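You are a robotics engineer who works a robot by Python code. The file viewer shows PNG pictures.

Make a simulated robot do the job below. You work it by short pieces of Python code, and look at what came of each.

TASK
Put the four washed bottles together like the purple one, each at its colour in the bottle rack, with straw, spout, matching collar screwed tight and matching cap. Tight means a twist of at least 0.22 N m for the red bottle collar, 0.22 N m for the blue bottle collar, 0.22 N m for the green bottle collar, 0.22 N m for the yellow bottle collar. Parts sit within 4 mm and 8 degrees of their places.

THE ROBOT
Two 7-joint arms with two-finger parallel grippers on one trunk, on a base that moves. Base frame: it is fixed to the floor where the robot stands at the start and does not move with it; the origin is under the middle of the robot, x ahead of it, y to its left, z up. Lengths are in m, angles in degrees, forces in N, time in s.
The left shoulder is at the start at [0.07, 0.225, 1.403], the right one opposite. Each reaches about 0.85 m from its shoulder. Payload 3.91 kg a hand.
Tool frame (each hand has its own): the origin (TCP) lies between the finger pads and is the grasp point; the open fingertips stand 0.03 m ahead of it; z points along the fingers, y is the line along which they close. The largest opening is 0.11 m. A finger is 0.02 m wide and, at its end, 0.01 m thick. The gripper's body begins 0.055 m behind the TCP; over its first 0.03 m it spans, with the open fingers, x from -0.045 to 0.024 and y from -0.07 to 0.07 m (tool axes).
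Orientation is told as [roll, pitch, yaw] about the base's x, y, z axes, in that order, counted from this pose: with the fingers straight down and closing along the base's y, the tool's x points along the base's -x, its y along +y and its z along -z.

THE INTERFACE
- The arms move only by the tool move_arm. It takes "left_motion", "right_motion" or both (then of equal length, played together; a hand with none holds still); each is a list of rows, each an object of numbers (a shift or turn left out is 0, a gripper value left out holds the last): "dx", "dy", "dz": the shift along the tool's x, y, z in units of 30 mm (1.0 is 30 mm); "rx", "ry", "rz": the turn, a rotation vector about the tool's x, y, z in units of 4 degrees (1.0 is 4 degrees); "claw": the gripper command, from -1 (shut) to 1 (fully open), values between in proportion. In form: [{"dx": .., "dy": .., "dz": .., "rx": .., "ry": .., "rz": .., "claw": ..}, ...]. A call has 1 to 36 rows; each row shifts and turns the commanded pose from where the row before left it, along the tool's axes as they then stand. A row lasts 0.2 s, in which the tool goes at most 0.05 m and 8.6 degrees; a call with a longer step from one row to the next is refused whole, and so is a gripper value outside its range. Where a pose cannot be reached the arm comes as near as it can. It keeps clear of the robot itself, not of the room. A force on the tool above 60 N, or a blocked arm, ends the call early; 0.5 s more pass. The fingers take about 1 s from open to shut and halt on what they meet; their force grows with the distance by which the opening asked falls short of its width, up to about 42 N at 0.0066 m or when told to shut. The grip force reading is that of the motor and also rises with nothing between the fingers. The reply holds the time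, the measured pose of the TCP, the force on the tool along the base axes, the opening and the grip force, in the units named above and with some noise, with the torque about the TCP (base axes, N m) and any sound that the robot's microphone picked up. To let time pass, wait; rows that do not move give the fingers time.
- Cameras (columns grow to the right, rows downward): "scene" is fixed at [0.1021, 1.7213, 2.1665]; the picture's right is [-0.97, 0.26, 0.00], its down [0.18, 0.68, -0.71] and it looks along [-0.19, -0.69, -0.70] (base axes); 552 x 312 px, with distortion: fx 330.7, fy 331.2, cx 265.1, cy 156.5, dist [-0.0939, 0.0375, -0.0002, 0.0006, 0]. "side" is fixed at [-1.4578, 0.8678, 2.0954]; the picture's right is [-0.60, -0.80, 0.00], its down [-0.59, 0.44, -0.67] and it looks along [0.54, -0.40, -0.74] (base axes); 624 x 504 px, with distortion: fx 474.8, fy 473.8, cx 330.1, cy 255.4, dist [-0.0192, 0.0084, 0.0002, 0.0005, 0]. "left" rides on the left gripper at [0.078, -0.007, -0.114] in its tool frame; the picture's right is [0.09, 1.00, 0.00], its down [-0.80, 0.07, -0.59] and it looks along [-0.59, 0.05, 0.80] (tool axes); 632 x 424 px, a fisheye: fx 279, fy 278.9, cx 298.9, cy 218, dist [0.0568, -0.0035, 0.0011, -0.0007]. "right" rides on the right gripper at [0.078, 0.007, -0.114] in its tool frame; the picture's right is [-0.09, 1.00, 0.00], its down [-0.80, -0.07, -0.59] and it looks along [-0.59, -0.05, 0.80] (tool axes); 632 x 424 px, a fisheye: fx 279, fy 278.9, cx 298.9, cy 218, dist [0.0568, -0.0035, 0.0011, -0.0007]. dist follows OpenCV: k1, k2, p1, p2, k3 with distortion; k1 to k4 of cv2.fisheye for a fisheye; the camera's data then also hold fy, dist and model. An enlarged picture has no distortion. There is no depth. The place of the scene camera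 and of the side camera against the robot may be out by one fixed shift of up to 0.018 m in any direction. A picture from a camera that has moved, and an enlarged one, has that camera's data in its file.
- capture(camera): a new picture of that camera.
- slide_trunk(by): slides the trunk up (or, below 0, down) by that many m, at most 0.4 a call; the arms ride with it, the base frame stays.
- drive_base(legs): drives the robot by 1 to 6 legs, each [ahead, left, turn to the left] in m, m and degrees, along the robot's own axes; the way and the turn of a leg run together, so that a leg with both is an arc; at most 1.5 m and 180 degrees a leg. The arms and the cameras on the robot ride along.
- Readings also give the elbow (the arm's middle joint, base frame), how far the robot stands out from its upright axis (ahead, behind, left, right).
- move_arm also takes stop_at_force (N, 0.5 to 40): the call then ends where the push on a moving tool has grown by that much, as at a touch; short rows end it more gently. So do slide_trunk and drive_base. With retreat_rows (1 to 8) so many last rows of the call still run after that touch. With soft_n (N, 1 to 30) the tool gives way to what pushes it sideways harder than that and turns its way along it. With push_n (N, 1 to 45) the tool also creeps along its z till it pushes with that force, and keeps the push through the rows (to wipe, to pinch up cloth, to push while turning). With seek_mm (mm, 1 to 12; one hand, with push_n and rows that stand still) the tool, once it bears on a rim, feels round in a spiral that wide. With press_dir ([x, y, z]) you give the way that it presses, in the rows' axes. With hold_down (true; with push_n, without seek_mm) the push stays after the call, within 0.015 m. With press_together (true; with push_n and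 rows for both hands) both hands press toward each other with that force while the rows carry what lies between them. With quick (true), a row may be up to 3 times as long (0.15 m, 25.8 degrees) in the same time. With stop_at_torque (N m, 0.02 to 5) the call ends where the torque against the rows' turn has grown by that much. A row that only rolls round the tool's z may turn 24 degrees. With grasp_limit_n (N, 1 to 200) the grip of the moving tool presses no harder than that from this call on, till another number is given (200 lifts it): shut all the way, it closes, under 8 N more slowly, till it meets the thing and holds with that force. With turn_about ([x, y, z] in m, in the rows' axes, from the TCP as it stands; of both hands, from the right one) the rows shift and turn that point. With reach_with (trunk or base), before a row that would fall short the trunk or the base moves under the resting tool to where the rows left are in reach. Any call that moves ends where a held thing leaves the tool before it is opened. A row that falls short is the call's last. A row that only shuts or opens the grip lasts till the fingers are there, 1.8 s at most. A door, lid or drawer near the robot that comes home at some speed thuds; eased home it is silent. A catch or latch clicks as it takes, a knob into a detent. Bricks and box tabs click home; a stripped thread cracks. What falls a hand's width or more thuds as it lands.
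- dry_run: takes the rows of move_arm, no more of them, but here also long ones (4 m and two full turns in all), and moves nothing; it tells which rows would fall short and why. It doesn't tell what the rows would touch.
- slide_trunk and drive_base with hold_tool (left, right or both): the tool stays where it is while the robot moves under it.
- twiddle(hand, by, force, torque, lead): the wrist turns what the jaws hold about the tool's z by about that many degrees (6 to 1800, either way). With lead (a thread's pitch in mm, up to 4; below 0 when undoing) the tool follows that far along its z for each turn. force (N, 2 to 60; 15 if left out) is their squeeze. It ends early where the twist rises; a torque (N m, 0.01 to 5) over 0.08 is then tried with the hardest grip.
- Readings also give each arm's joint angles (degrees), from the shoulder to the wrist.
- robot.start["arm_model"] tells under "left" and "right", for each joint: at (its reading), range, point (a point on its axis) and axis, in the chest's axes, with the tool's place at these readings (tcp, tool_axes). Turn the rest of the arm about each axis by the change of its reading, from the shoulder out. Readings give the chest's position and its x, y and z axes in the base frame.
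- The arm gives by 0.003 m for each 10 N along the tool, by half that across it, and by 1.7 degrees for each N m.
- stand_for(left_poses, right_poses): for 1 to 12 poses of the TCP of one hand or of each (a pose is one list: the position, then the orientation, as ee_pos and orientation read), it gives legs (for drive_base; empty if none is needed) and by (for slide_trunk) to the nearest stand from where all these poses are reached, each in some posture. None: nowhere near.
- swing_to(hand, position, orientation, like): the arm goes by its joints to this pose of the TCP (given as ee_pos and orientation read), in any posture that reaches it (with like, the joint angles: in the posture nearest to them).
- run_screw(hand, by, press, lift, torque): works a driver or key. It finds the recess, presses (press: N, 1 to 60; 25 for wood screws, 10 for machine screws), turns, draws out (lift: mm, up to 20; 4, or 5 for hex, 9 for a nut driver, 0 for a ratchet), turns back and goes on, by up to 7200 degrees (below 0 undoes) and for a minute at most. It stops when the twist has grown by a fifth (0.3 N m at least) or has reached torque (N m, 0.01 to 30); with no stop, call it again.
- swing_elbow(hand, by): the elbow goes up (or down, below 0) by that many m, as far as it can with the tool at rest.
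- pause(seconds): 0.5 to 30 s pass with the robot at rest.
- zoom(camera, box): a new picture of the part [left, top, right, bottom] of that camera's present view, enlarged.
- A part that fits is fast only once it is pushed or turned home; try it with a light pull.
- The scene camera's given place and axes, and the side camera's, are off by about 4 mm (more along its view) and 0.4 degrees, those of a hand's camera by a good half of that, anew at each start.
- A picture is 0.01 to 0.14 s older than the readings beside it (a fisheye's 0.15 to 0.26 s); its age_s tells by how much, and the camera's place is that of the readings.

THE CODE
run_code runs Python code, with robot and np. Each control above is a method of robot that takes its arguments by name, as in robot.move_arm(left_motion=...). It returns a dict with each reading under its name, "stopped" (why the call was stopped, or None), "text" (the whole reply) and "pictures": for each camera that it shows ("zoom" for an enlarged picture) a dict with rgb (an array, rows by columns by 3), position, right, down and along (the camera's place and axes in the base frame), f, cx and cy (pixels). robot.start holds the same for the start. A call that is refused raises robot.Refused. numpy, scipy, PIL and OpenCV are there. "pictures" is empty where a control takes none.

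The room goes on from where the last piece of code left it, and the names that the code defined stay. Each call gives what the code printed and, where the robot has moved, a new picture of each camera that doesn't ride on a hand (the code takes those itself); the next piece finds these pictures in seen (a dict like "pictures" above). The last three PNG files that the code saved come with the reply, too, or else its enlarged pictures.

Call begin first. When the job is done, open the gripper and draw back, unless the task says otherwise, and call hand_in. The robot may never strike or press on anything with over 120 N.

Request:
begin()

```text
The code runs in /workdir/runs/start0.
time_s: 0.0
left_ee_pos: [0.4356, 0.4328, 1.0958]
left_orientation: [-0.1, 0.0, 0.0]
left_wrist_force: [0.2, 0.2, 0.7]
left_torque: [0.0, -0.02, 0.0]
left_grip_width: 0.1098
left_gripper_force: 0.0
left_joint angles: [-42.0, 119.0, 16.6, 101.4, -57.5, 15.2, 120.7]
left_elbow: [0.1847, 0.4869, 1.5045]
right_ee_pos: [0.3757, 0.0215, 1.0476]
right_orientation: [-0.1, 0.1, 0.0]
right_wrist_force: [0.9, 0.5, -0.7]
right_torque: [0.02, 0.02, 0.03]
right_grip_width: 0.1102
right_gripper_force: 0.0
right_joint angles: [3.4, -5.8, -36.3, 108.4, -6.4, -114.6, 42.4]
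right_elbow: [0.1021, -0.1825, 1.1085]
trunk travel left (down, up): [-0.898, 0.042]
robot x, y, heading: [-0.0033, -0.0018, 0.2]
stands out: [0.487, 0.265, 0.563, 0.282]
chest position: [0.0051, 0.0033, 1.4033]
chest axes: [[1.0, 0.0, -0.0031], [0.0, 1.0, -0.0021], [0.0031, 0.0021, 1.0]]
at 0 s; pictures: scene, side
```

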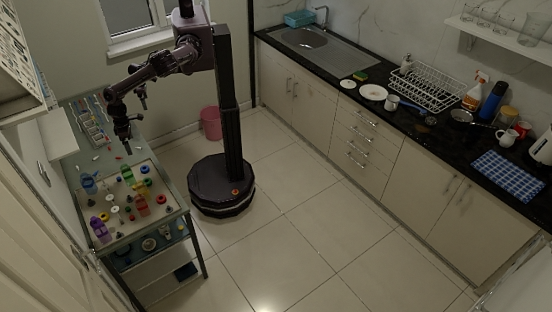

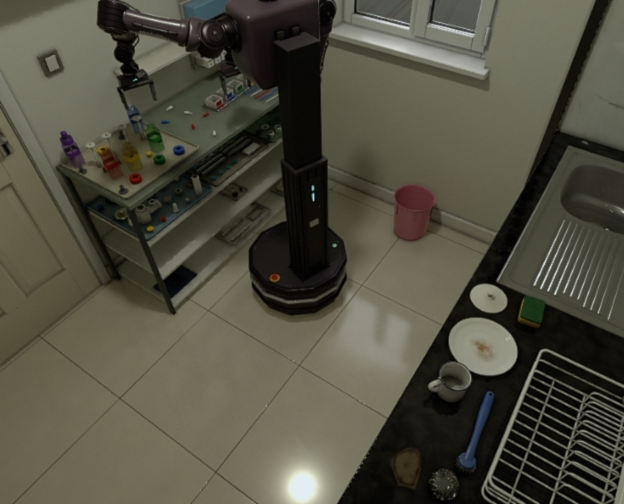

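```python
import numpy as np, cv2
from PIL import Image
print(robot.start.keys())
print(robot.start['arm_model'])
def save(p,name,scale=1):
    im=Image.fromarray(p['rgb'])
    if scale!=1: im=im.resize((int(im.width*scale),int(im.height*scale)),Image.LANCZOS)
    im.save(name)
r=robot.zoom(camera='scene',box=[40,80,200,260]); save(r['pictures']['zoom'],'z1.png')
print({k:v for k,v in r['pictures']['zoom'].items() if k!='rgb'}, r['pictures']['zoom']['rgb'].shape)
r=robot.capture(camera='left'); save(r['pictures']['left'],'l.png',1.5)
print({k:v for k,v in r['pictures']['left'].items() if k!='rgb'})
r=robot.capture(camera='right'); save(r['pictures']['right'],'r.png',1.5)
print(r['text'])
```

```text
dict_keys(['stopped', 'text', 'time_s', 'left_ee_pos', 'left_orientation', 'left_wrist_force', 'left_torque', 'left_grip_width', 'left_gripper_force', 'left_joint angles', 'left_elbow', 'right_ee_pos', 'right_orientation', 'right_wrist_force', 'right_torque', 'right_grip_width', 'right_gripper_force', 'right_joint angles', 'right_elbow', 'trunk travel left (down, up)', 'robot x, y, heading', 'stands out', 'chest position', 'chest axes', 'pictures', 'arm_model'])
{'left': {'at': [-41.98, 119.0, 16.65, 101.42, -57.5, 15.17, 120.71], 'range': [[-66.0, 170.0], [-23.0, 147.0], [-147.0, 147.0], [2.0, 144.0], [-84.0, 84.0], [-115.0, 115.0], [-172.0, 172.0]], 'point': [[0.0656, 0.152, 0.0007], [0.0656, 0.222, 0.0009], [0.0947, 0.3007, 0.0336], [0.1802, 0.4814, 0.1008], [0.418, 0.4101, -0.0406], [0.4284, 0.4272, -0.1129], [0.4287, 0.4274, -0.1679]], 'axis': [[0.0, -1.0, -0.0021], [0.7455, 0.0014, -0.6665], [-0.3232, -0.8738, -0.3633], [-0.3449, 0.4663, -0.8146], [-0.4912, -0.8292, -0.2666], [-0.8599, 0.5105, -0.0033], [-0.0054, -0.0027, 1.0]], 'slides': [False, False, False, False, False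, False, False], 'tcp': [0.4294, 0.4277, -0.3029], 'tool_axes': [[-1.0, -0.0003, -0.0054], [-0.0003, 1.0, 0.0027], [0.0054, 0.0027, -1.0]]}, 'right': {'at': [3.38, -5.76, -36.3, 108.45, -6.36, -114.59, 42.39], 'range': [[-66.0, 170.0], [-23.0, 147.0], [-147.0, 147.0], [2.0, 144.0], [-84.0, 84.0], [-115.0, 115.0], [-172.0, 172.0]], 'point': [[0.0656, -0.158, 0.0001], [0.0656, -0.228, -0.0001], [0.0712, -0.2188, -0.0894], [0.1002, -0.1855, -0.2957], [0.3173, -0.0299, -0.1944], [0.3675, 0.016, -0.1628], [0.3678, 0.0162, -0.2178]], 'axis': [[0.0, -1.0, -0.0021], [-0.9981, 0.0001, -0.0621], [0.0618, 0.1025, -0.9928], [0.5959, -0.8018, -0.0457], [0.312, 0.2835, -0.9068], [0.6742, -0.7386, 0.001], [0.0052, 0.0033, -1.0]], 'slides': [False, False, False, False, False, False, False], 'tcp': [0.3685, 0.0166, -0.3528], 'tool_axes': [[-1.0, 0.0, -0.0052], [0.0, 1.0, 0.0033], [0.0052, 0.0033, -1.0]]}}
{'position': array([0.1021, 1.7213, 2.1665]), 'right': array([-0.9653,  0.261 ,  0.    ]), 'down': array([ 0.1839,  0.6801, -0.7097]), 'along': array([-0.1852, -0.6851, -0.7045]), 'f': 553.6, 'cx': 511.0, 'cy': 133.3, 'age_s': 0.028} (315, 552, 3)
{'position': array([0.3589, 0.4265, 1.2092]), 'right': array([-8.780e-02,  9.961e-01,  1.000e-04]), 'down': array([0.8009, 0.0706, 0.5946]), 'along': array([ 0.5922,  0.0521, -0.804 ]), 'f': 279.0, 'cx': 298.9, 'cy': 218.0, 'fy': 278.9, 'dist': array([ 0.0568, -0.0035,  0.0011, -0.0007]), 'model': 'fisheye', 'age_s': 0.212}
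taken
at 0 s; pictures: z1.png, l.png, r.png
```

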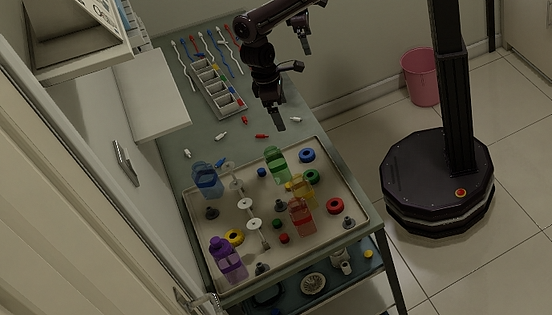

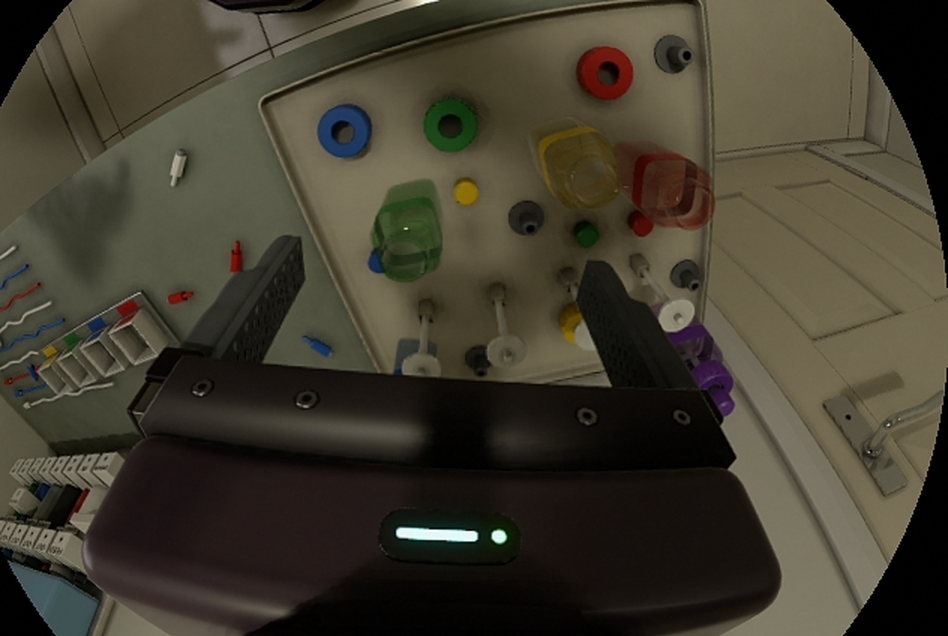

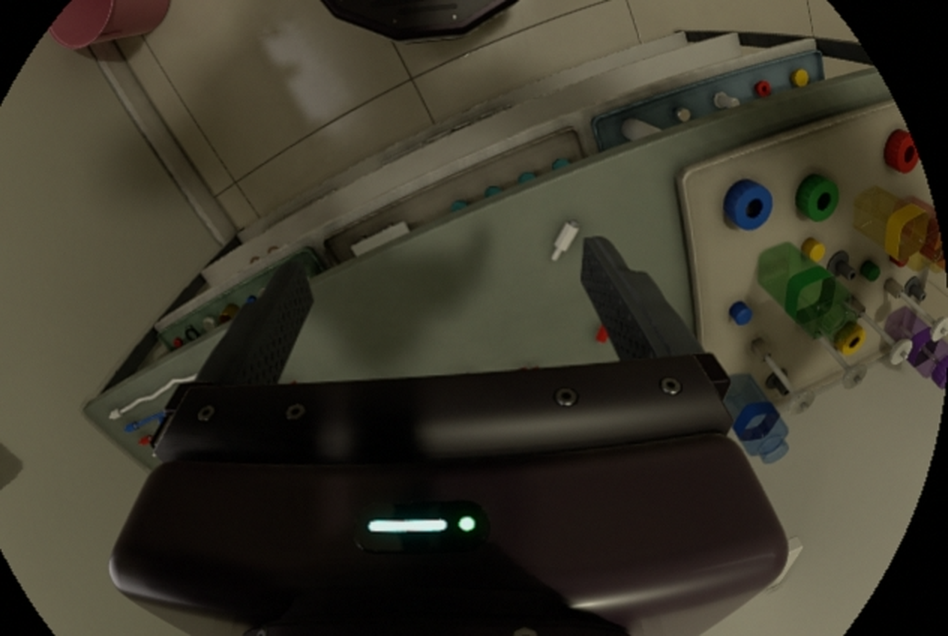

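```python
r=robot.zoom(camera='scene',box=[70,150,190,255]); save(r['pictures']['zoom'],'z1.png',2)
r=robot.zoom(camera='side',box=[50,90,210,220]); save(r['pictures']['zoom'],'z2.png',1.7)
r=robot.zoom(camera='scene',box=[60,85,160,165]); save(r['pictures']['zoom'],'z3.png',2)
```

```text
at 0 s; pictures: z1.png, z2.png, z3.png
```

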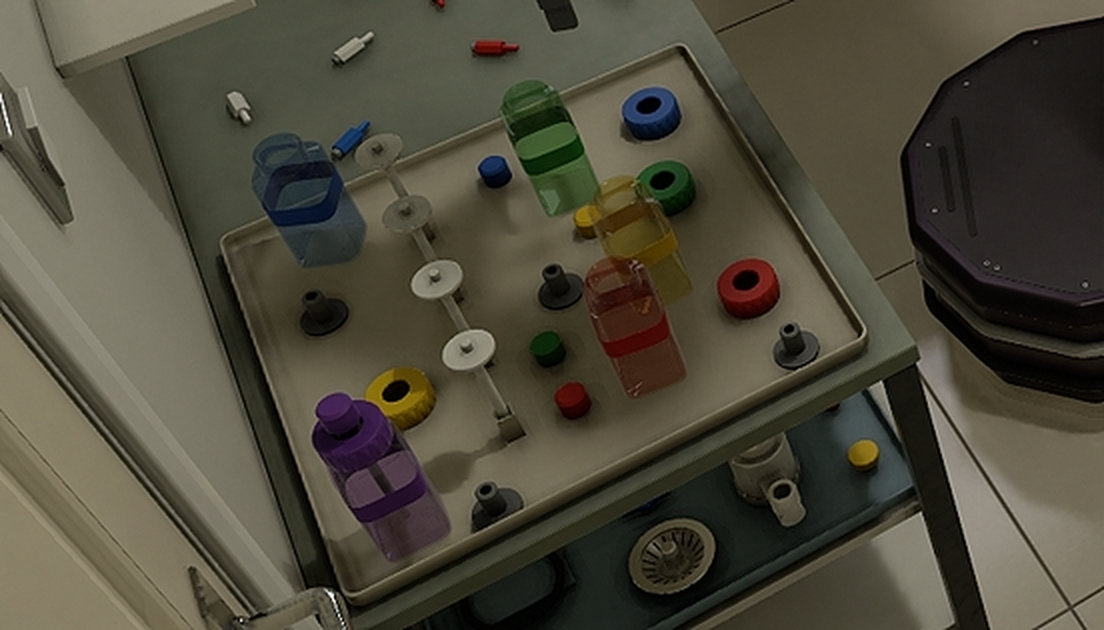

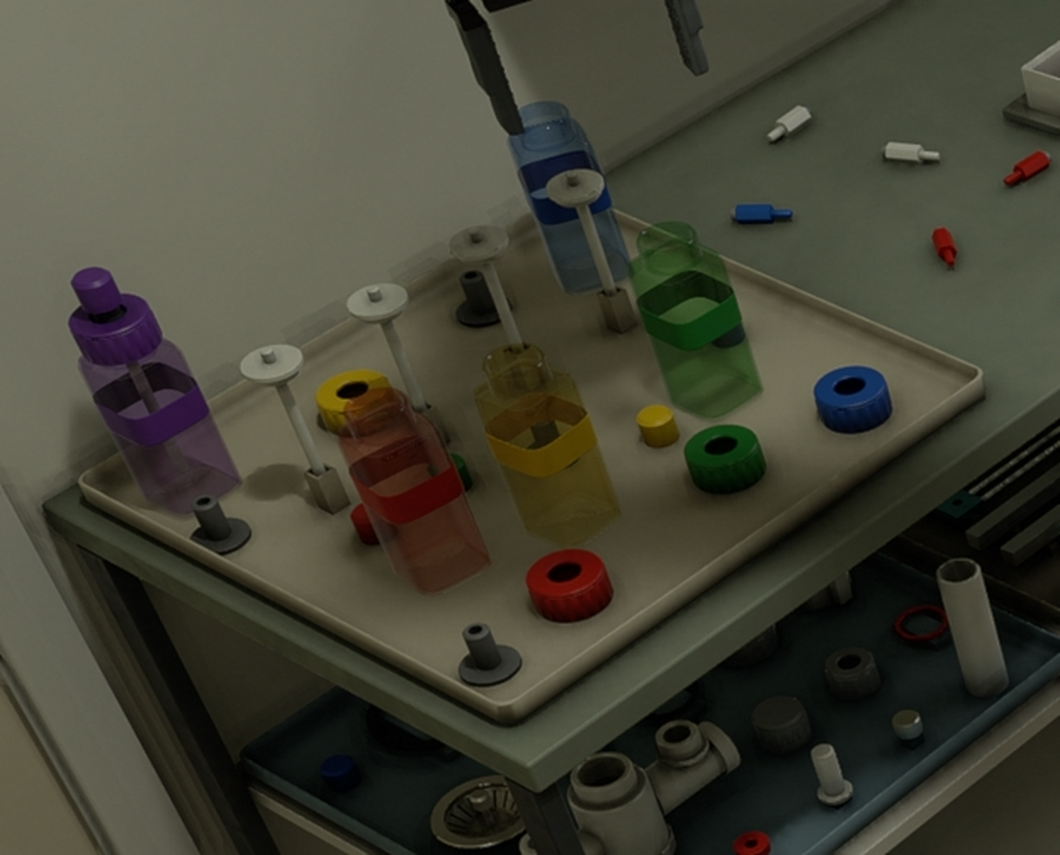

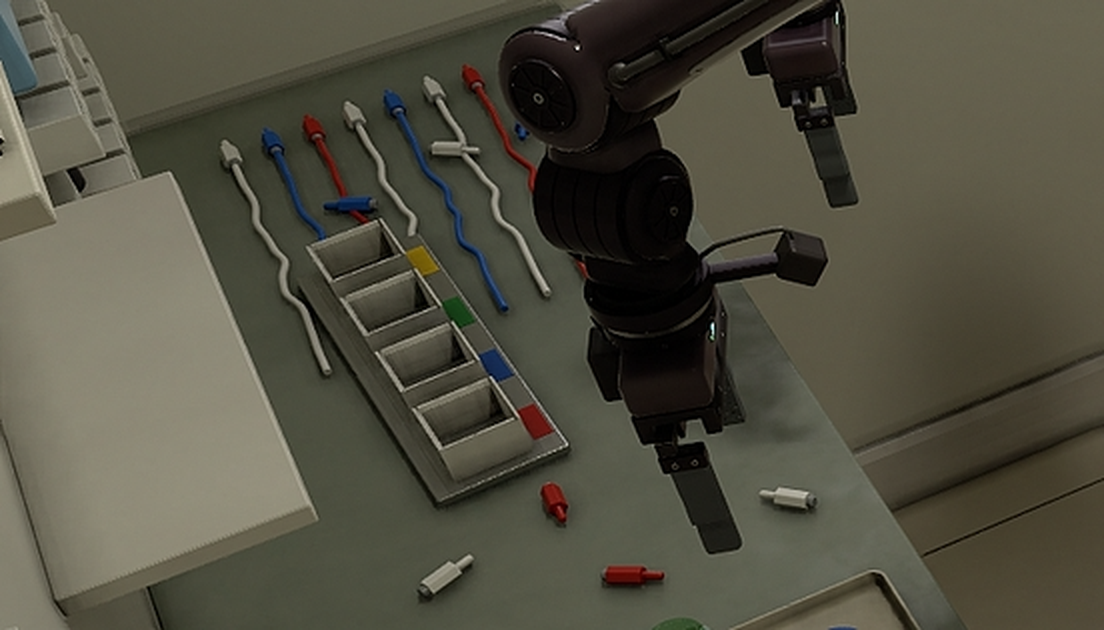

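```python
from scipy.spatial.transform import Rotation as Rot
from scipy.optimize import least_squares
from PIL import ImageDraw
R0=np.diag([-1.,1,-1])
def Rof(o): return Rot.from_euler('xyz',o,degrees=True).as_matrix()@R0
def oof(R): return Rot.from_matrix(R@R0).as_euler('xyz',degrees=True)
def camR(p): return np.array([p['right'],p['down'],p['along']])
def KD(p):
    K=np.array([[p['f'],0,p['cx']],[0,p.get('fy',p['f']),p['cy']],[0,0,1.]])
    return K, (np.array(p['dist'],float) if 'dist' in p and p['dist'] is not None else None)
def proj(p,X):
    X=np.atleast_2d(np.array(X,float)); c=(X-p['position'])@camR(p).T
    K,D=KD(p)
    if p.get('model')=='fisheye':
        r=np.hypot(c[:,0],c[:,1]); th=np.arctan2(r,c[:,2])
        td=th*(1+D[0]*th**2+D[1]*th**4+D[2]*th**6+D[3]*th**8)
        s=td/np.maximum(r,1e-12)
        return np.c_[K[0,0]*c[:,0]*s+K[0,2],K[1,1]*c[:,1]*s+K[1,2]]
    if D is None: D=np.zeros(5)
    return cv2.projectPoints(c.reshape(-1,1,3),np.zeros(3),np.zeros(3),K,D)[0].reshape(-1,2)
def ray(p,uv):
    K,D=KD(p); uv=np.array(uv,float).reshape(-1,1,2)
    if p.get('model')=='fisheye':
        x=(uv[:,0,0]-K[0,2])/K[0,0]; y=(uv[:,0,1]-K[1,2])/K[1,1]
        td=np.hypot(x,y); th=td.copy()
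        for i in range(30):
            th=td/(1+D[0]*th**2+D[1]*th**4+D[2]*th**6+D[3]*th**8)
        s=np.sin(th)/np.maximum(td,1e-12)
        c=np.c_[x*s,y*s,np.cos(th)]
    else:
        if D is None: D=np.zeros(5)
        n=cv2.undistortPoints(uv,K,D).reshape(-1,2); c=np.c_[n,np.ones(len(n))]
    d=c@camR(p); d/=np.linalg.norm(d,axis=1)[:,None]
    return d if len(d)>1 else d[0]
def onz(p,uv,z):
    d=np.atleast_2d(ray(p,uv)); t=(z-p['position'][2])/d[:,2]
    X=p['position']+d*t[:,None]
    return X if len(X)>1 else X[0]
def tri(obs):
    A=np.zeros((3,3));b=np.zeros(3)
    for p,uv in obs:
        d=ray(p,uv);M=np.eye(3)-np.outer(d,d);A+=M;b+=M@p['position']
    X=np.linalg.solve(A,b)
    e=[np.linalg.norm(np.cross(X-p['position'],ray(p,uv))) for p,uv in obs]
    return X,np.round(e,4)
np.set_printoptions(precision=4,suppress=True,linewidth=160)
def cap(c): return robot.capture(camera=c)['pictures'][c]
def zm(c,box): return robot.zoom(camera=c,box=[float(b) for b in box])['pictures']['zoom']
L0=cap('left');R0p=cap('right');S0=cap('scene');D0=cap('side')
print({k:v for k,v in S0.items() if k!='rgb'})
# triangulate collars
for n,l,r in [('blue collar',(345,131),(749,203)),('green collar',(451,123),(820,198)),('yellow cap',(466,191),(815,248)),('white plug',(178,167),(566,238))]:
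    print(n,tri([(L0,np.array(l)/1.5),(R0p,np.array(r)/1.5)]))
z=zm('left',[160,0,500,290]); save(z,'z1.png',2); print({k:v for k,v in z.items() if k!='rgb'},z['rgb'].shape)
z=zm('side',[150,0,310,130]); save(z,'z2.png',1.7)
z=zm('scene',[0,0,260,200]); save(z,'z3.png',2)
```

```text
{'position': array([0.1021, 1.7213, 2.1665]), 'right': array([-0.9653,  0.261 ,  0.    ]), 'down': array([ 0.1839,  0.6801, -0.7097]), 'along': array([-0.1852, -0.6851, -0.7045]), 'f': 330.7, 'cx': 265.1, 'cy': 156.5, 'fy': 331.2, 'dist': array([-0.0939,  0.0375, -0.0002,  0.0006,  0.    ]), 'model': 'radial', 'age_s': 0.028}
blue collar (array([0.4375, 0.3318, 0.7913]), array([0.0002, 0.0002]))
green collar (array([0.425 , 0.4344, 0.7937]), array([0.0015, 0.0015]))
yellow cap (array([0.4924, 0.4565, 0.7899]), array([0.0002, 0.0002]))
white plug (array([0.4765, 0.1301, 0.7824]), array([0.0004, 0.0004]))
{'position': array([0.3589, 0.4265, 1.2092]), 'right': array([-0.0878,  0.9961,  0.0001]), 'down': array([0.8009, 0.0706, 0.5946]), 'along': array([ 0.5922,  0.0521, -0.804 ]), 'f': 364.0, 'cx': 240.5, 'cy': 471.7, 'age_s': 0.212} (632, 632, 3)
at 0 s; pictures: z1.png, z2.png, z3.png
```

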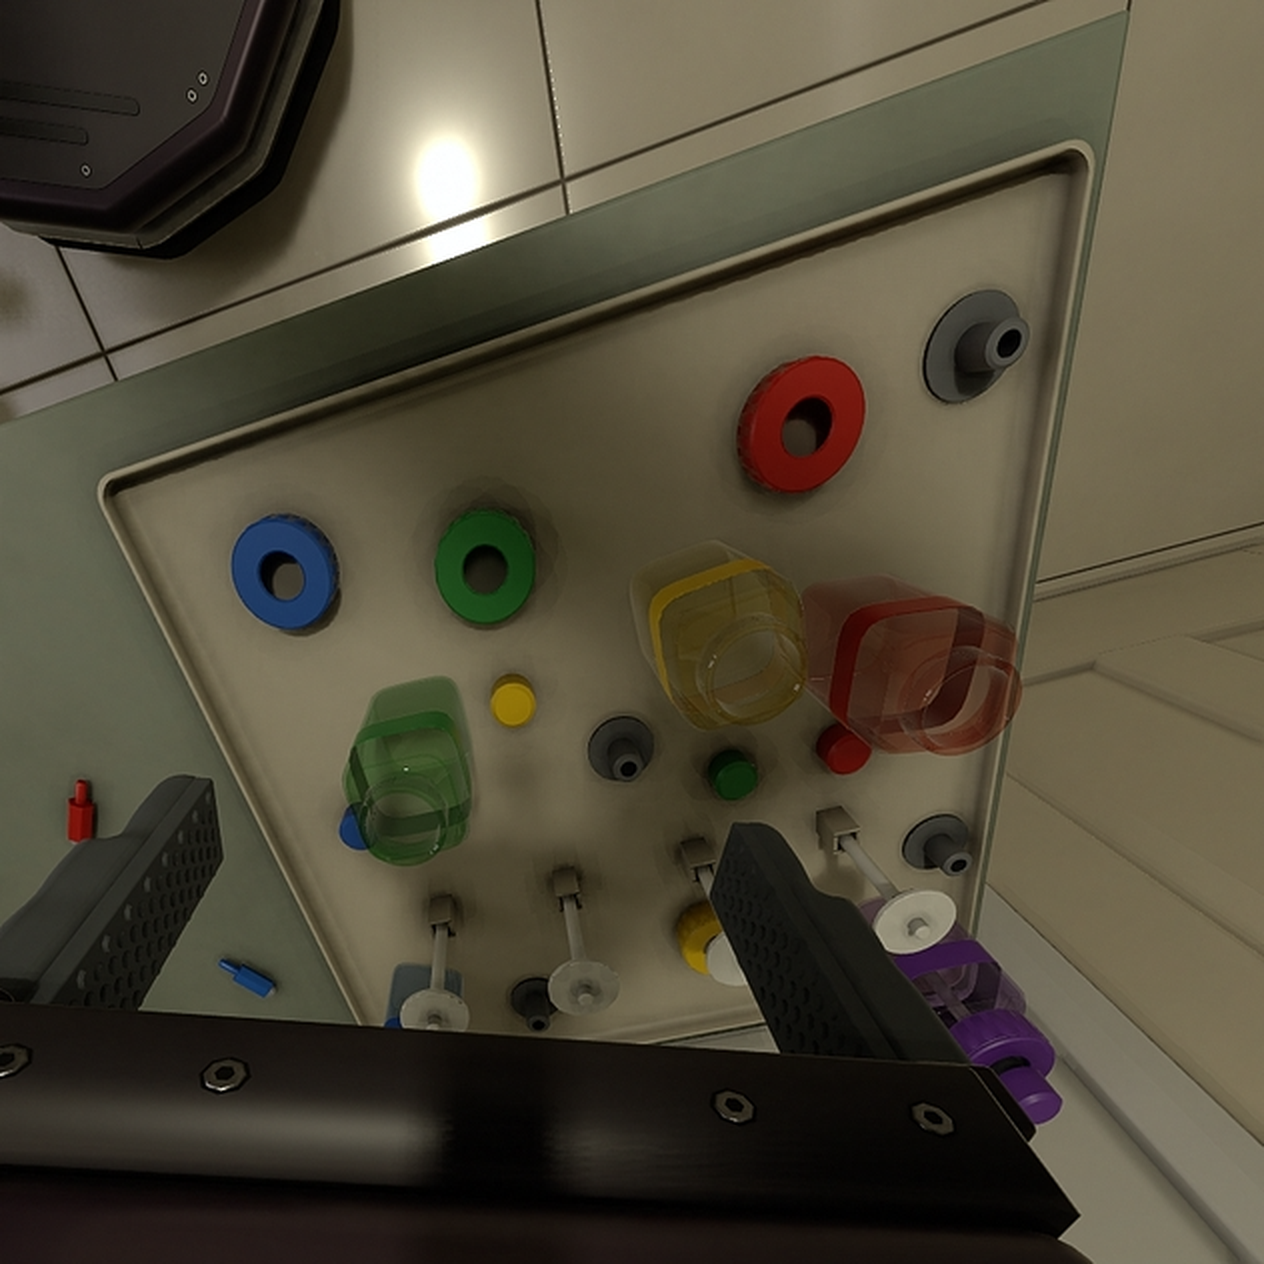

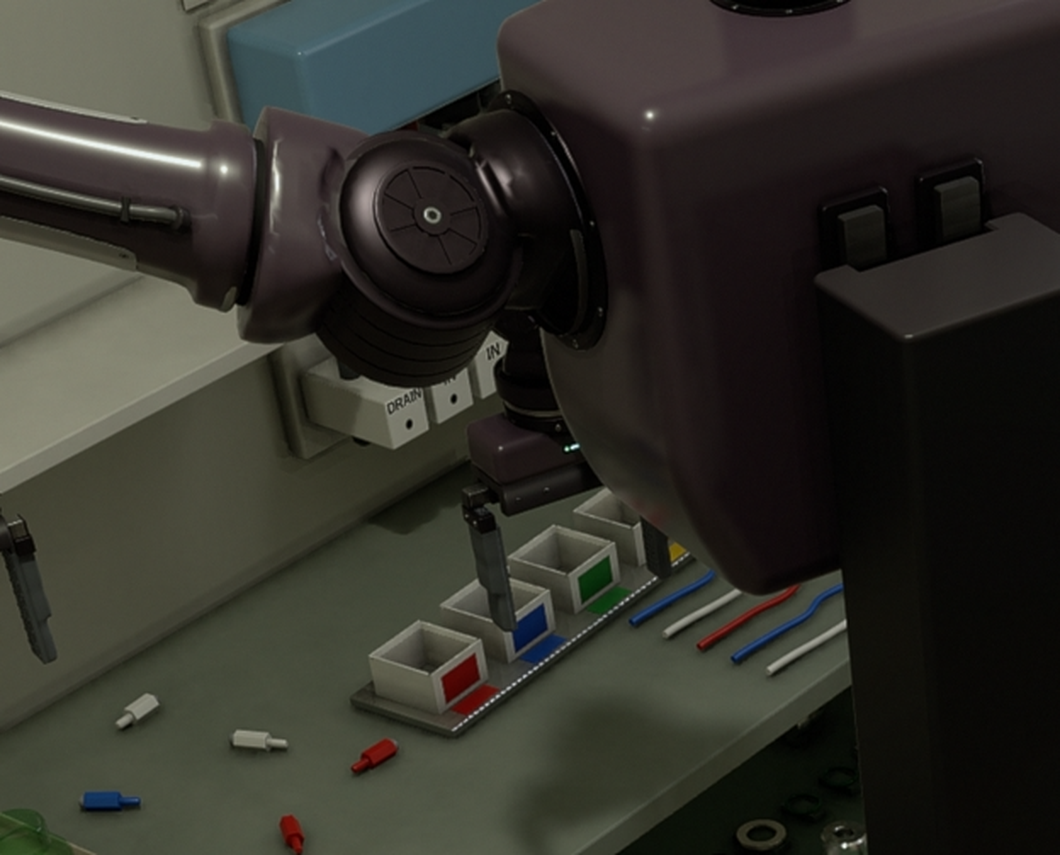

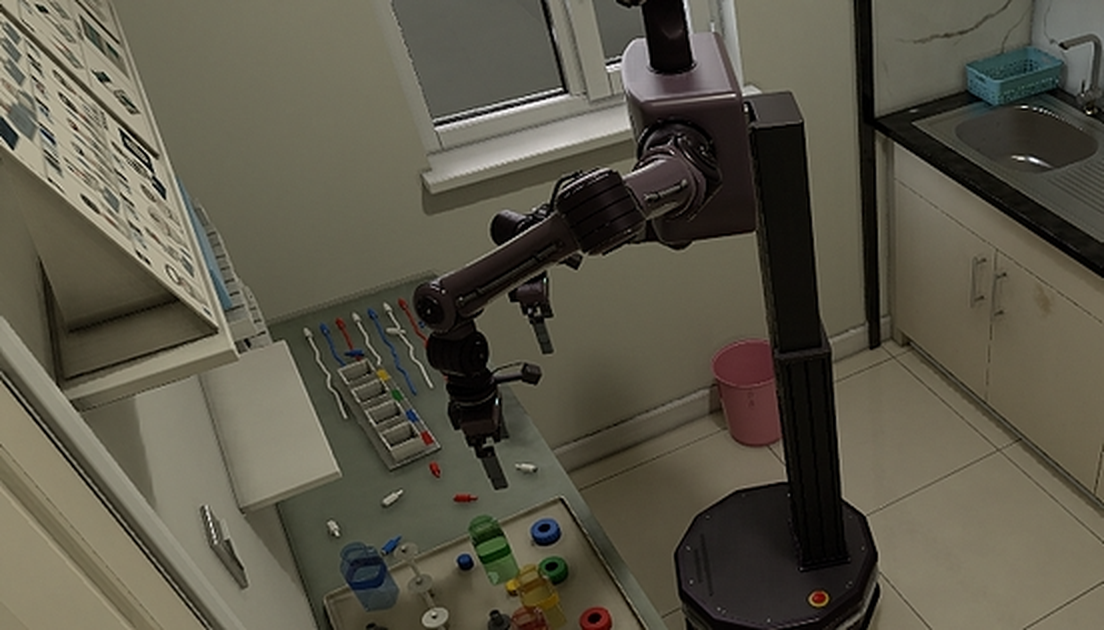

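```python
zl=zm('left',[160,0,500,290]); zs=zm('scene',[70,150,190,255]); zd=zm('side',[50,90,210,220]); zs2=zm('scene',[60,85,160,165]); zd2=zm('side',[150,0,310,130]); zs3=zm('scene',[0,0,260,200])
def T(*a): return tri([(p,(np.array(uv)+0.5)/s-0.5) for p,uv,s in a])
print('edge',onz(zl,np.array([[0,428],[560,215],[1128,12]])/2,0.775))
pts={'bcol':((285,570),(651,104),(851,385)),'gcol':((484,566),(664,180),(723,446)),'rcol':((806,424),(746,280),(567,573)),
'sp1':((1010,341),(790,329),(476,629)),'sp2':((957,863),(487,489),(205,502)),
'st1':((433,1020),(379,146),(574,181)),'st2':((585,998),(406,210),(477,236)),'st4':((920,932),(467,346),(267,354)),
'gneck':((404,822),(528,96),(667,235)),'yneck':((754,679),(619,189),(512,357)),'rneck':((968,704),(613,272),(372,404)),
'pcap':((1042,1105),(334,406),(91,277))}
for k,(a,b,c) in pts.items():
    print(k,T((zl,a,2),(zs,b,2),(zd,c,1.7)), T((zs,b,2),(zd,c,1.7))[0])
print('bneck',T((zs,(281,147),2),(zd,(543,112),1.7)))
print('rack corner',T((zs2,(568,447),2),(zd2,(455,733),1.7)),T((zs2,(438,501),2),(zd2,(353,700),1.7)))
print('red pocket',[T((zs2,a,2),(zd2,b,1.7)) for a,b in [((516,418),(437,675)),((440,447),(371,657)),((414,408),(420,622)),((490,380),(481,641))]])
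print('shelf',T((zs2,(172,173),2),(zd2,(290,330),1.7)))
for z in (1.0,1.1,1.2,1.3): print(z,onz(zs2,np.array([[172,173],[316,517],[65,612]])/2,z))
print('wall',onz(zs2,np.array([[128,137],[160,610]])/2,0.775))
```

```text
edge [[0.3884 0.194  0.775 ]
 [0.291  0.4543 0.775 ]
 [0.2172 0.6616 0.775 ]]
bcol (array([0.4272, 0.3335, 0.8268]), array([0.0062, 0.0043, 0.0041])) [0.4271 0.329  0.8253]
gcol (array([0.4179, 0.4308, 0.8232]), array([0.0031, 0.003 , 0.0029])) [0.4169 0.4292 0.8225]
rcol (array([0.3507, 0.5671, 0.8196]), array([0.0023, 0.0031, 0.0028])) [0.3486 0.5673 0.8206]
sp1 (array([0.3164, 0.6376, 0.8277]), array([0.0028, 0.0033, 0.0021])) [0.313  0.6388 0.8304]
sp2 (array([0.5571, 0.7346, 0.8264]), array([0.0023, 0.0026, 0.0029])) [0.5567 0.7359 0.8285]
st1 (array([0.6297, 0.4222, 0.921 ]), array([0.0047, 0.0061, 0.0016])) [0.6329 0.4204 0.921 ]
st2 (array([0.604 , 0.5018, 0.9202]), array([0.0016, 0.0035, 0.0019])) [0.6055 0.5009 0.9198]
st4 (array([0.5483, 0.6613, 0.9187]), array([0.002 , 0.0024, 0.003 ])) [0.5472 0.6631 0.9212]
gneck (array([0.5037, 0.4039, 0.9338]), array([0.0032, 0.0039, 0.002 ])) [0.5068 0.4007 0.9319]
yneck (array([0.43  , 0.5361, 0.9321]), array([0.002 , 0.0031, 0.0038])) [0.4272 0.5381 0.9343]
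rneck (array([0.4347, 0.6249, 0.929 ]), array([0.0031, 0.0033, 0.0051])) [0.4318 0.6285 0.9335]
pcap (array([0.6212, 0.7343, 0.9656]), array([0.0055, 0.0045, 0.0027])) [0.6226 0.735  0.9685]
bneck (array([0.7106, 0.4098, 0.9331]), array([0.0019, 0.0019]))
rack corner (array([0.6402, 0.0195, 0.8028]), array([0.0029, 0.0029])) (array([0.7345, 0.0609, 0.803 ]), array([0.0037, 0.0037]))
red pocket [(array([0.6695, 0.0135, 0.8366]), array([0.002, 0.002])), (array([0.721 , 0.0435, 0.8413]), array([0.0042, 0.0042])), (array([ 0.7461, -0.0123,  0.8412]), array([0.0035, 0.0035])), (array([ 0.6925, -0.0379,  0.8387]), array([0.0023, 0.0023]))]
shelf (array([0.8129, 0.0119, 1.0788]), array([0.0216, 0.0216]))
1.0 [[ 0.8827 -0.1537  1.    ]
 [ 0.7222  0.2919  1.    ]
 [ 0.8669  0.3447  1.    ]]
1.1 [[0.8158 0.007  1.1   ]
 [0.669  0.4145 1.1   ]
 [0.8013 0.4627 1.1   ]]
1.2 [[0.7488 0.1678 1.2   ]
 [0.6159 0.537  1.2   ]
 [0.7357 0.5808 1.2   ]]
1.3 [[0.6819 0.3285 1.3   ]
 [0.5627 0.6595 1.3   ]
 [0.6702 0.6988 1.3   ]]
wall [[ 1.0834 -0.5884  0.775 ]
 [ 0.9441  0.096   0.775 ]]
at 0 s; pictures: 018_zoom.png, 019_zoom.png, 020_zoom.png
```

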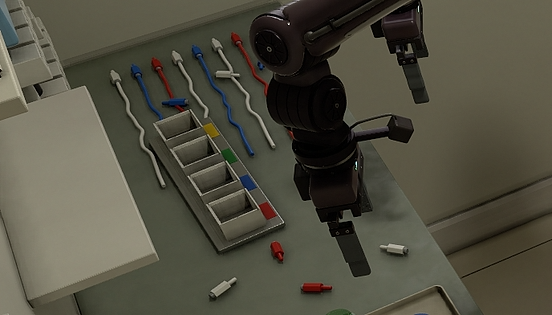

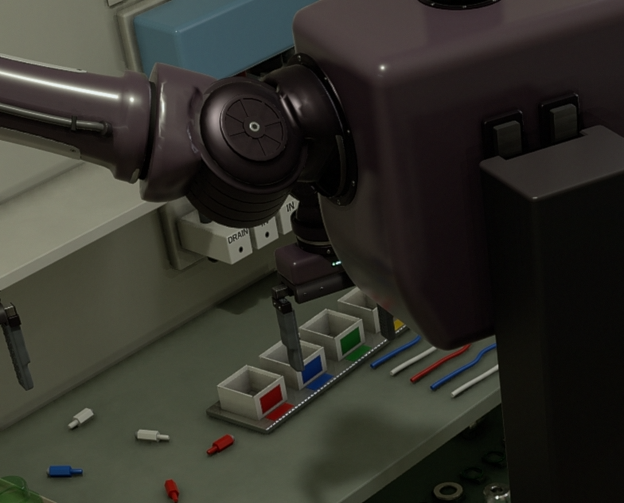

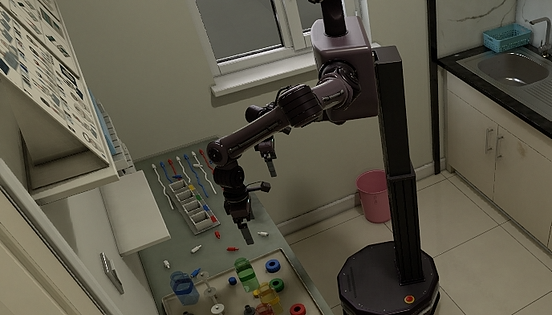

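```python
A=[]
for i in range(8):
    r=robot.pause(seconds=0.5); A.append(list(r['left_ee_pos'])+list(r['left_orientation'])+list(r['robot x, y, heading'])+list(r['chest position'])+list(r['left_wrist_force']))
A=np.array(A);print(A);print(A.std(0))
print(r['text'])
for i in range(3):
    c=robot.capture(camera='left');print(list(c.keys()),c['pictures']['left']['position'],c['pictures']['left']['along'])
TH=np.radians(20); Nn=np.array([np.cos(TH),np.sin(TH),0]); Tt=np.array([-np.sin(TH),np.cos(TH),0])
def nt(X): X=np.array(X); return np.stack([X@Nn,X@Tt,X[...,2]],-1)
def W(n,t,z): return Nn*n+Tt*t+np.array([0,0,z])
def onn(p,uv,n):
    d=ray(p,uv); return p['position']+d*(n-p['position']@Nn)/(d@Nn)
print('wall',nt(onz(zs2,np.array([[128,137],[160,610]])/2,0.80)))
print('low shelf',nt(onn(zs2,np.array([65,612])/2,0.915)))
q=onn(zs3,np.array([72,412])/2,0.915);print('upper shelf',nt(q),nt(onz(zs3,np.array([[237,358],[100,0]])/2,q[2])))
print('bin',nt(tri([(S0,(211,111)),(D0,(414,196))])[0]))
print('sill',nt(T((zs3,(425,172),2),(D0,(487,68),1))[0]))
```

```text
[[ 0.4357  0.4333  1.0956 -0.1     0.1     0.     -0.0033 -0.0018  0.2     0.0051  0.0033  1.4033 -0.1    -1.2     0.1   ]
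 [ 0.4357  0.4332  1.0956 -0.1     0.1     0.     -0.0033 -0.0018  0.2     0.0051  0.0033  1.4033 -0.2     0.1     0.9   ]
 [ 0.4357  0.4332  1.0956 -0.1     0.1     0.     -0.0033 -0.0018  0.2     0.0051  0.0033  1.4033 -1.      1.     -0.3   ]
 [ 0.4357  0.4332  1.0956 -0.1     0.1     0.     -0.0033 -0.0018  0.2     0.0051  0.0033  1.4033 -1.1     0.5     0.    ]
 [ 0.4357  0.4332  1.0956 -0.1     0.1     0.     -0.0033 -0.0018  0.2     0.0051  0.0033  1.4033  0.      0.9     0.    ]
 [ 0.4357  0.4332  1.0956 -0.1     0.1     0.     -0.0033 -0.0018  0.2     0.0051  0.0033  1.4033  0.2     0.2    -0.3   ]
 [ 0.4357  0.4332  1.0956 -0.1     0.1     0.     -0.0033 -0.0018  0.2     0.0051  0.0033  1.4033  0.     -0.1     0.2   ]
 [ 0.4357  0.4332  1.0956 -0.1     0.1     0.     -0.0033 -0.0018  0.2     0.0051  0.0033  1.4033  0.     -0.4     0.8   ]]
[0.     0.     0.     0.     0.     0.     0.     0.     0.     0.     0.     0.     0.4603 0.6704 0.4235]
time_s: 4.1
left_ee_pos: [0.4357, 0.4332, 1.0956]
left_orientation: [-0.1, 0.1, 0.0]
left_wrist_force: [0.0, -0.4, 0.8]
left_mean force: [-0.16, -0.04, 0.07]
left_torque: [0.01, -0.04, 0.0]
left_grip_width: 0.1098
left_gripper_force: 0.1
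left_joint angles: [-42.1, 119.0, 16.7, 101.3, -57.5, 15.3, 120.6]
left_elbow: [0.1852, 0.4838, 1.5028]
right_ee_pos: [0.3757, 0.0219, 1.048]
right_orientation: [-0.1, 0.1, 0.0]
right_wrist_force: [0.9, -0.7, -0.1]
right_mean force: [-0.03, -0.1, 0.2]
right_torque: [0.0, -0.01, 0.0]
right_grip_width: 0.1102
right_gripper_force: 0.1
right_joint angles: [3.5, -5.8, -36.4, 108.4, -6.3, -114.7, 42.4]
right_elbow: [0.1021, -0.1825, 1.1085]
trunk travel left (down, up): [-0.898, 0.042]
robot x, y, heading: [-0.0033, -0.0018, 0.2]
stands out: [0.488, 0.265, 0.563, 0.282]
chest position: [0.0051, 0.0033, 1.4033]
chest axes: [[1.0, 0.0, -0.0031], [0.0, 1.0, -0.0021], [0.0031, 0.0021, 1.0]]
['stopped', 'text', 'taken', 'pictures'] [0.3591 0.427  1.2091] [ 0.5914  0.0513 -0.8047]
['stopped', 'text', 'taken', 'pictures'] [0.3591 0.427  1.2091] [ 0.5914  0.0513 -0.8047]
['stopped', 'text', 'taken', 'pictures'] [0.3591 0.427  1.2091] [ 0.5914  0.0513 -0.8047]
wall [[ 0.8145 -0.8784  0.8   ]
 [ 0.9158 -0.2001  0.8   ]]
low shelf [0.915  0.1373 1.0824]
upper shelf [0.915  0.5677 1.579 ] [[ 0.7756  0.5653  1.579 ]
 [ 0.7863 -0.6742  1.579 ]]
bin [-0.3238 -0.7175  0.3074]
sill [ 0.0605 -3.1273  0.0181]
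at 4 s; pictures: scene, side
```

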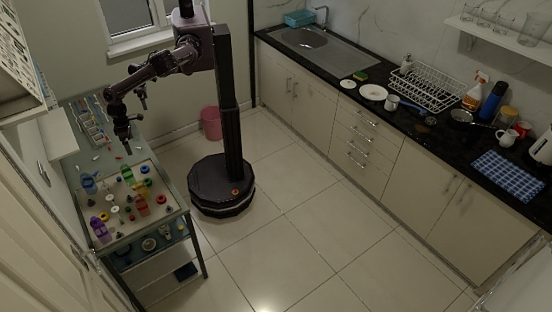

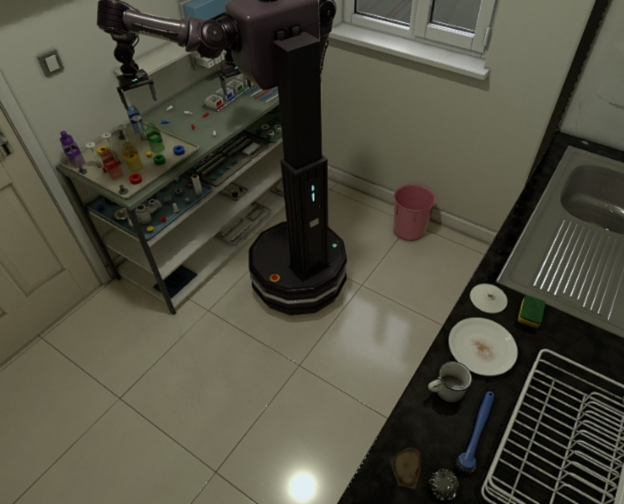

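```python
from scipy.spatial.transform import Slerp
Q=np.array([Nn,Tt,[0,0,1.]])   # base -> table frame
st=r
def upd(r):
    global st
    if 'right_ee_pos' in r: st=r
    if r.get('stopped'): print('STOPPED:',r['stopped'])
    for l in r['text'].split('\n'):
        if 'sound' in l.lower() or 'heard' in l.lower(): print('SOUND',l)
    return r
def pose(h='right'): return Q@np.array(st[h+'_ee_pos']), Q@Rof(st[h+'_orientation'])
def tp(p):
    q=dict(p)
    for k in ('position','right','down','along'): q[k]=Q@np.array(p[k])
    return q
def RR(yaw=0,pitch=0,roll=0): return Rof([roll,pitch,yaw])
def mkrows(p0,Ra,wps,step=0.03,astep=6.,claw=None):
    rows=[]
    for p1,Rb in wps:
        p1=np.array(p1,float)
        if Rb is None: Rb=Ra
        rv=Rot.from_matrix(Ra.T@Rb).as_rotvec()
        k=int(max(1,np.ceil(np.linalg.norm(p1-p0)/step-1e-6),np.ceil(np.degrees(np.linalg.norm(rv))/astep-1e-6)))
        for i in range(k):
            Ri=Ra@Rot.from_rotvec(rv*i/k).as_matrix()
            d=Ri.T@((p1-p0)/k)/0.03; a=np.degrees(rv)/k/4
            row=dict(dx=float(d[0]),dy=float(d[1]),dz=float(d[2]),rx=float(a[0]),ry=float(a[1]),rz=float(a[2]))
            if claw is not None: row['claw']=float(claw)
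            rows.append(row)
        p0,Ra=p1,Rb
    return rows
def show(h='right'):
    p,R=pose(h); print(h,'p',p,'rpy',oof(R).round(1),'F',Q@np.array(st[h+'_wrist_force']),'w',st[h+'_grip_width'],'gf',st[h+'_gripper_force'],'q',st[h+'_joint angles'])
def dry(wps,h='right'):
    p0,Ra=pose(h); rows=mkrows(p0,Ra,wps,0.05,10)
    if len(rows)>36: rows=mkrows(p0,Ra,wps,0.15,30)
    return robot.dry_run(**{h+'_motion':rows})
def path(wps,h='right',step=0.03,astep=6.,claw=None,**kw):
    p0,Ra=pose(h); rows=mkrows(p0,Ra,wps,step,astep,claw)
    for i in range(0,len(rows),36):
        r=upd(robot.move_arm(**{h+'_motion':rows[i:i+36]},**kw))
        if r['stopped']: break
    return r
def go(p,R=None,h='right',**kw): return path([(p,R)],h,**kw)
def base(): 
    x,y,a=st['robot x, y, heading']; b=Q@np.array([x,y,0]); return b[0],b[1],a-20
def drive(n,t,hd=None,**kw):
    n0,t0,a0=base()
    if hd is None: hd=a0
    legs=[]
    if abs(hd-a0)>1.0: legs.append([0,0,hd-a0]); a=np.radians(hd)
    else: a=np.radians(a0)
    d=np.array([n-n0,t-t0])
    legs.append([float(np.cos(a)*d[0]+np.sin(a)*d[1]),float(-np.sin(a)*d[0]+np.cos(a)*d[1]),0])
    r=upd(robot.drive_base(legs=legs,**kw)); print('base',np.round(base(),4)); return r
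show('right');show('left');print(base())
p,R=pose('right')
d=dry([(p+[0,0,0.08],R)]);print(d)
```

```text
right p [ 0.3605 -0.1079  1.048 ] rpy [ -0.1   0.1 -20. ] F [ 0.6063 -0.9656 -0.1   ] w 0.1102 gf 0.1 q [3.5, -5.8, -36.4, 108.4, -6.3, -114.7, 42.4]
left p [0.5576 0.2581 1.0956] rpy [ -0.1   0.1 -20. ] F [-0.1368 -0.3759  0.8   ] w 0.1098 gf 0.1 q [-42.1, 119.0, 16.7, 101.3, -57.5, 15.3, 120.6]
(np.float64(-0.0037166219065797013), np.float64(-0.0005627802444399284), -19.8)
{'stopped': None, 'text': 'right hand would fall short: row 1, 2 (row 1: joint 6 at its end (1 is at the shoulder); short by 0.035 m and 0.0 degrees; another posture of the arm reaches the last pose; with reach_with the robot looks for a place from which the rows are in reach)', 'right hand would fall short': 'row 1, 2 (row 1: joint 6 at its end (1 is at the shoulder); short by 0.035 m and 0.0 degrees; another posture of the arm reaches the last pose; with reach_with the robot looks for a place from which the rows are in reach)', 'pictures': {}}
at 4 s; pictures: scene, side
```

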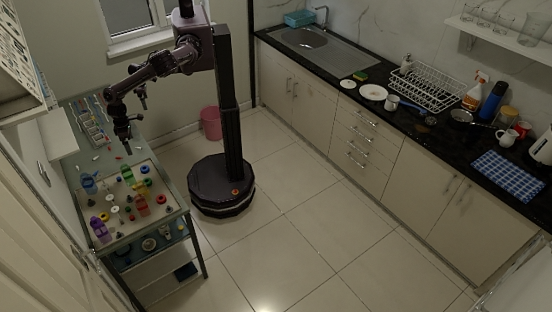

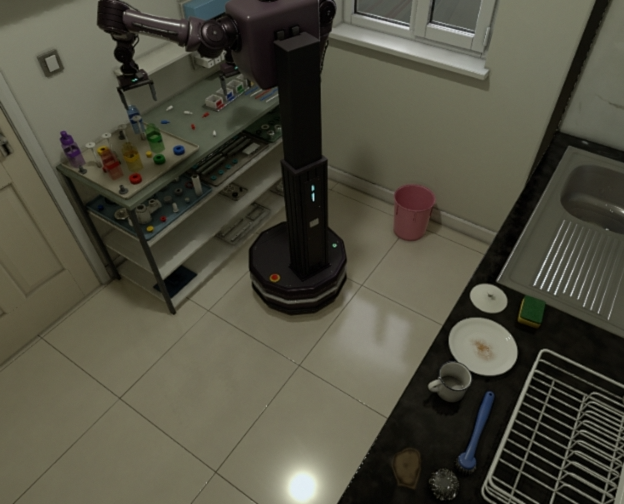

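```python
AM=robot.start['arm_model']
def fk(q,h='right',all=False):
    m=AM[h]; Rr=np.eye(3); tt=np.zeros(3); pts=[]
    for i in range(7):
        a=np.array(m['axis'][i]);a=a/np.linalg.norm(a); c=np.array(m['point'][i])
        pts.append(Rr@c+tt)
        Ri=Rot.from_rotvec(a*np.radians(q[i]-m['at'][i])).as_matrix()
        tt=Rr@(c-Ri@c)+tt; Rr=Rr@Ri
    p=Rr@np.array(m['tcp'])+tt; R=Rr@np.array(m['tool_axes']).T
    return (p,R,np.array(pts)) if all else (p,R)
def ik(p,R,q0,h='right',wm=0.02):
    rg=np.array(AM[h]['range']); mid=rg.mean(1); hf=(rg[:,1]-rg[:,0])/2
    def f(q):
        pp,Rr=fk(q,h); u=(q-mid)/hf
        return np.r_[(pp-p)*10,Rot.from_matrix(Rr@R.T).as_rotvec()*2,wm*u[:6]**3, 0.001*u[6]]
    s=least_squares(f,np.clip(q0,rg[:,0]+.1,rg[:,1]-.1),bounds=(rg[:,0],rg[:,1]),x_scale=50)
    pp,Rr=fk(s.x,h)
    return s.x,np.linalg.norm(pp-p),np.abs((s.x-mid)/hf)[:6].max()
print(fk(st['right_joint angles']),fk(st['left_joint angles'],'left'))
rng=np.random.default_rng(0); rg=np.array(AM['right']['range'])
for (x,y,z,yaw) in [(0.42,-0.35,-0.35,-30),(0.45,-0.225,-0.35,0)]:
    sols=[]
    for i in range(25):
        q,e,m=ik(np.array([x,y,z]),RR(yaw),rng.uniform(rg[:,0],rg[:,1]))
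        if e<0.002 and not any(np.abs(q-s).max()<8 for s in sols):
            sols.append(q); print((x,y,z),q.round(0),round(m,2),fk(q,all=True)[2][3])
```

```text
(array([ 0.3685,  0.0171, -0.3523]), array([[-1.    , -0.0007,  0.0051],
       [-0.0007,  1.    ,  0.0024],
       [-0.0051,  0.0024, -1.    ]])) (array([ 0.4293,  0.4278, -0.3032]), array([[-1.    ,  0.0002,  0.0039],
       [ 0.0002,  1.    ,  0.0012],
       [-0.0039,  0.0012, -1.    ]]))
(0.42, -0.35, -0.35) [ 117.  -14.  141.  109.   41.   12. -148.] 0.96 [ 0.3343 -0.1659  0.1198]
(0.42, -0.35, -0.35) [-53. 129.  20. 109. -47.  10. 167.] 0.89 [ 0.2306 -0.4572  0.103 ]
(0.42, -0.35, -0.35) [  95.   68. -112.  105.  -72.   -3.  156.] 0.86 [ 0.1935 -0.5001  0.0025]
(0.42, -0.35, -0.35) [   3.    1.   19.  112.    0. -115.   11.] 1.0 [ 0.1029 -0.2417 -0.2981]
(0.45, -0.225, -0.35) [  99.   46. -118.  104.  -67.    1.  146.] 0.8 [ 0.2856 -0.4315  0.0243]
(0.45, -0.225, -0.35) [-65. 144.  38. 106. -50.  10. 154.] 0.99 [ 0.2985 -0.3951  0.0905]
(0.45, -0.225, -0.35) [   5.    0.   -1.  110.    1. -115.    0.] 1.0 [ 0.1151 -0.2289 -0.2966]
at 4 s; pictures: none, as the robot has not moved
```

```python
r=upd(robot.slide_trunk(by=0.04))
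drive(0.0,0.0,30)
r=drive(0.07,0.42)
print(r['text'])
show()
```

```text
base [ 0.0037  0.0023 29.1   ]
base [ 0.0658  0.4152 29.8   ]
time_s: 11.8
left_ee_pos: [-0.1283, 1.0288, 1.1336]
left_orientation: [-0.3, 0.2, 49.7]
left_wrist_force: [0.4, 0.0, -1.1]
left_torque: [0.01, 0.03, -0.01]
left_grip_width: 0.1098
left_gripper_force: 0.1
left_joint angles: [-41.6, 119.1, 16.6, 101.3, -57.8, 15.5, 120.6]
left_elbow: [-0.33, 0.8704, 1.5409]
right_ee_pos: [0.1464, 0.7173, 1.0871]
right_orientation: [-0.2, 0.1, 49.6]
right_wrist_force: [-0.2, -0.2, 0.2]
right_torque: [-0.02, 0.0, 0.0]
right_grip_width: 0.1102
right_gripper_force: 0.1
right_joint angles: [3.7, -5.9, -36.5, 108.5, -6.0, -115.1, 42.2]
right_elbow: [0.1269, 0.3781, 1.1445]
trunk travel left (down, up): [-0.935, 0.005]
robot x, y, heading: [-0.0802, 0.4127, 49.8]
stands out: [0.489, 0.265, 0.565, 0.281]
chest position: [-0.0789, 0.4225, 1.4401]
chest axes: [[0.6482, 0.7614, -0.0041], [-0.7614, 0.6482, -0.0031], [0.0003, 0.0052, 1.0]]
right p [0.3829 0.624  1.0871] rpy [-0.2  0.1 29.6] F [-0.2563 -0.1195  0.2   ] w 0.1102 gf 0.1 q [3.7, -5.9, -36.5, 108.5, -6.0, -115.1, 42.2]
at 12 s; pictures: scene, side
```

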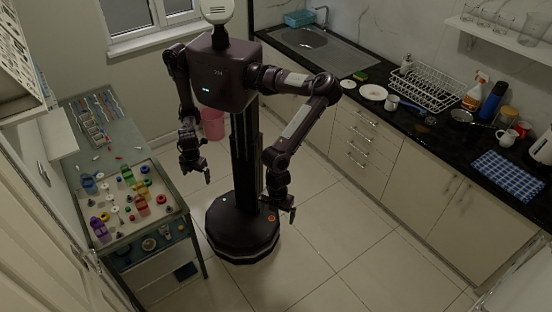

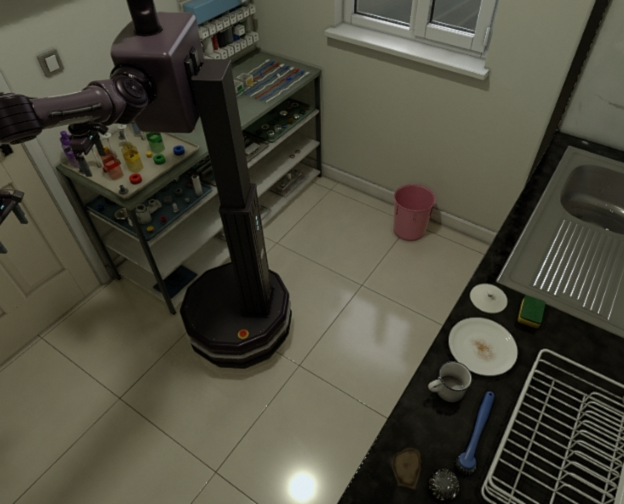

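```python
import os
drive(0.10,0.42)
wps=[((0.50,0.40,1.05),RR(15)),((0.56,0.33,1.05),RR(0))]
print(dry(wps)['text'])
r=path(wps); show()
def capT(c='right'):
    p=tp(cap(c)); 
    if c in('left','right'): p['hp'],p['hR']=pose(c)
    p['cam']=c
    return p
def zmT(c,box):
    p=tp(zm(c,box)); p['cam']=c
    if c in('left','right'): p['hp'],p['hR']=pose(c)
    return p
robot.pause(seconds=0.5)
f=capT(); save(f,'a.png',2)
```

```text
base [ 0.1004  0.4214 29.7   ]
right hand would fall short: row 4, 5, 6, 7 (row 4: the arm would meet the robot's body; short by 0.047 m and 3.0 degrees; another posture of the arm reaches the last pose; with reach_with the robot looks for a place from which the rows are in reach)
right p [0.466  0.4808 1.0648] rpy [-0.1  0.1 20.7] F [ 0.0428  0.4101 -0.4   ] w 0.1102 gf 0.0 q [-14.2, 1.1, -15.4, 125.1, -7.4, -111.2, 31.0]
at 16 s; pictures: scene, side, a.png
```

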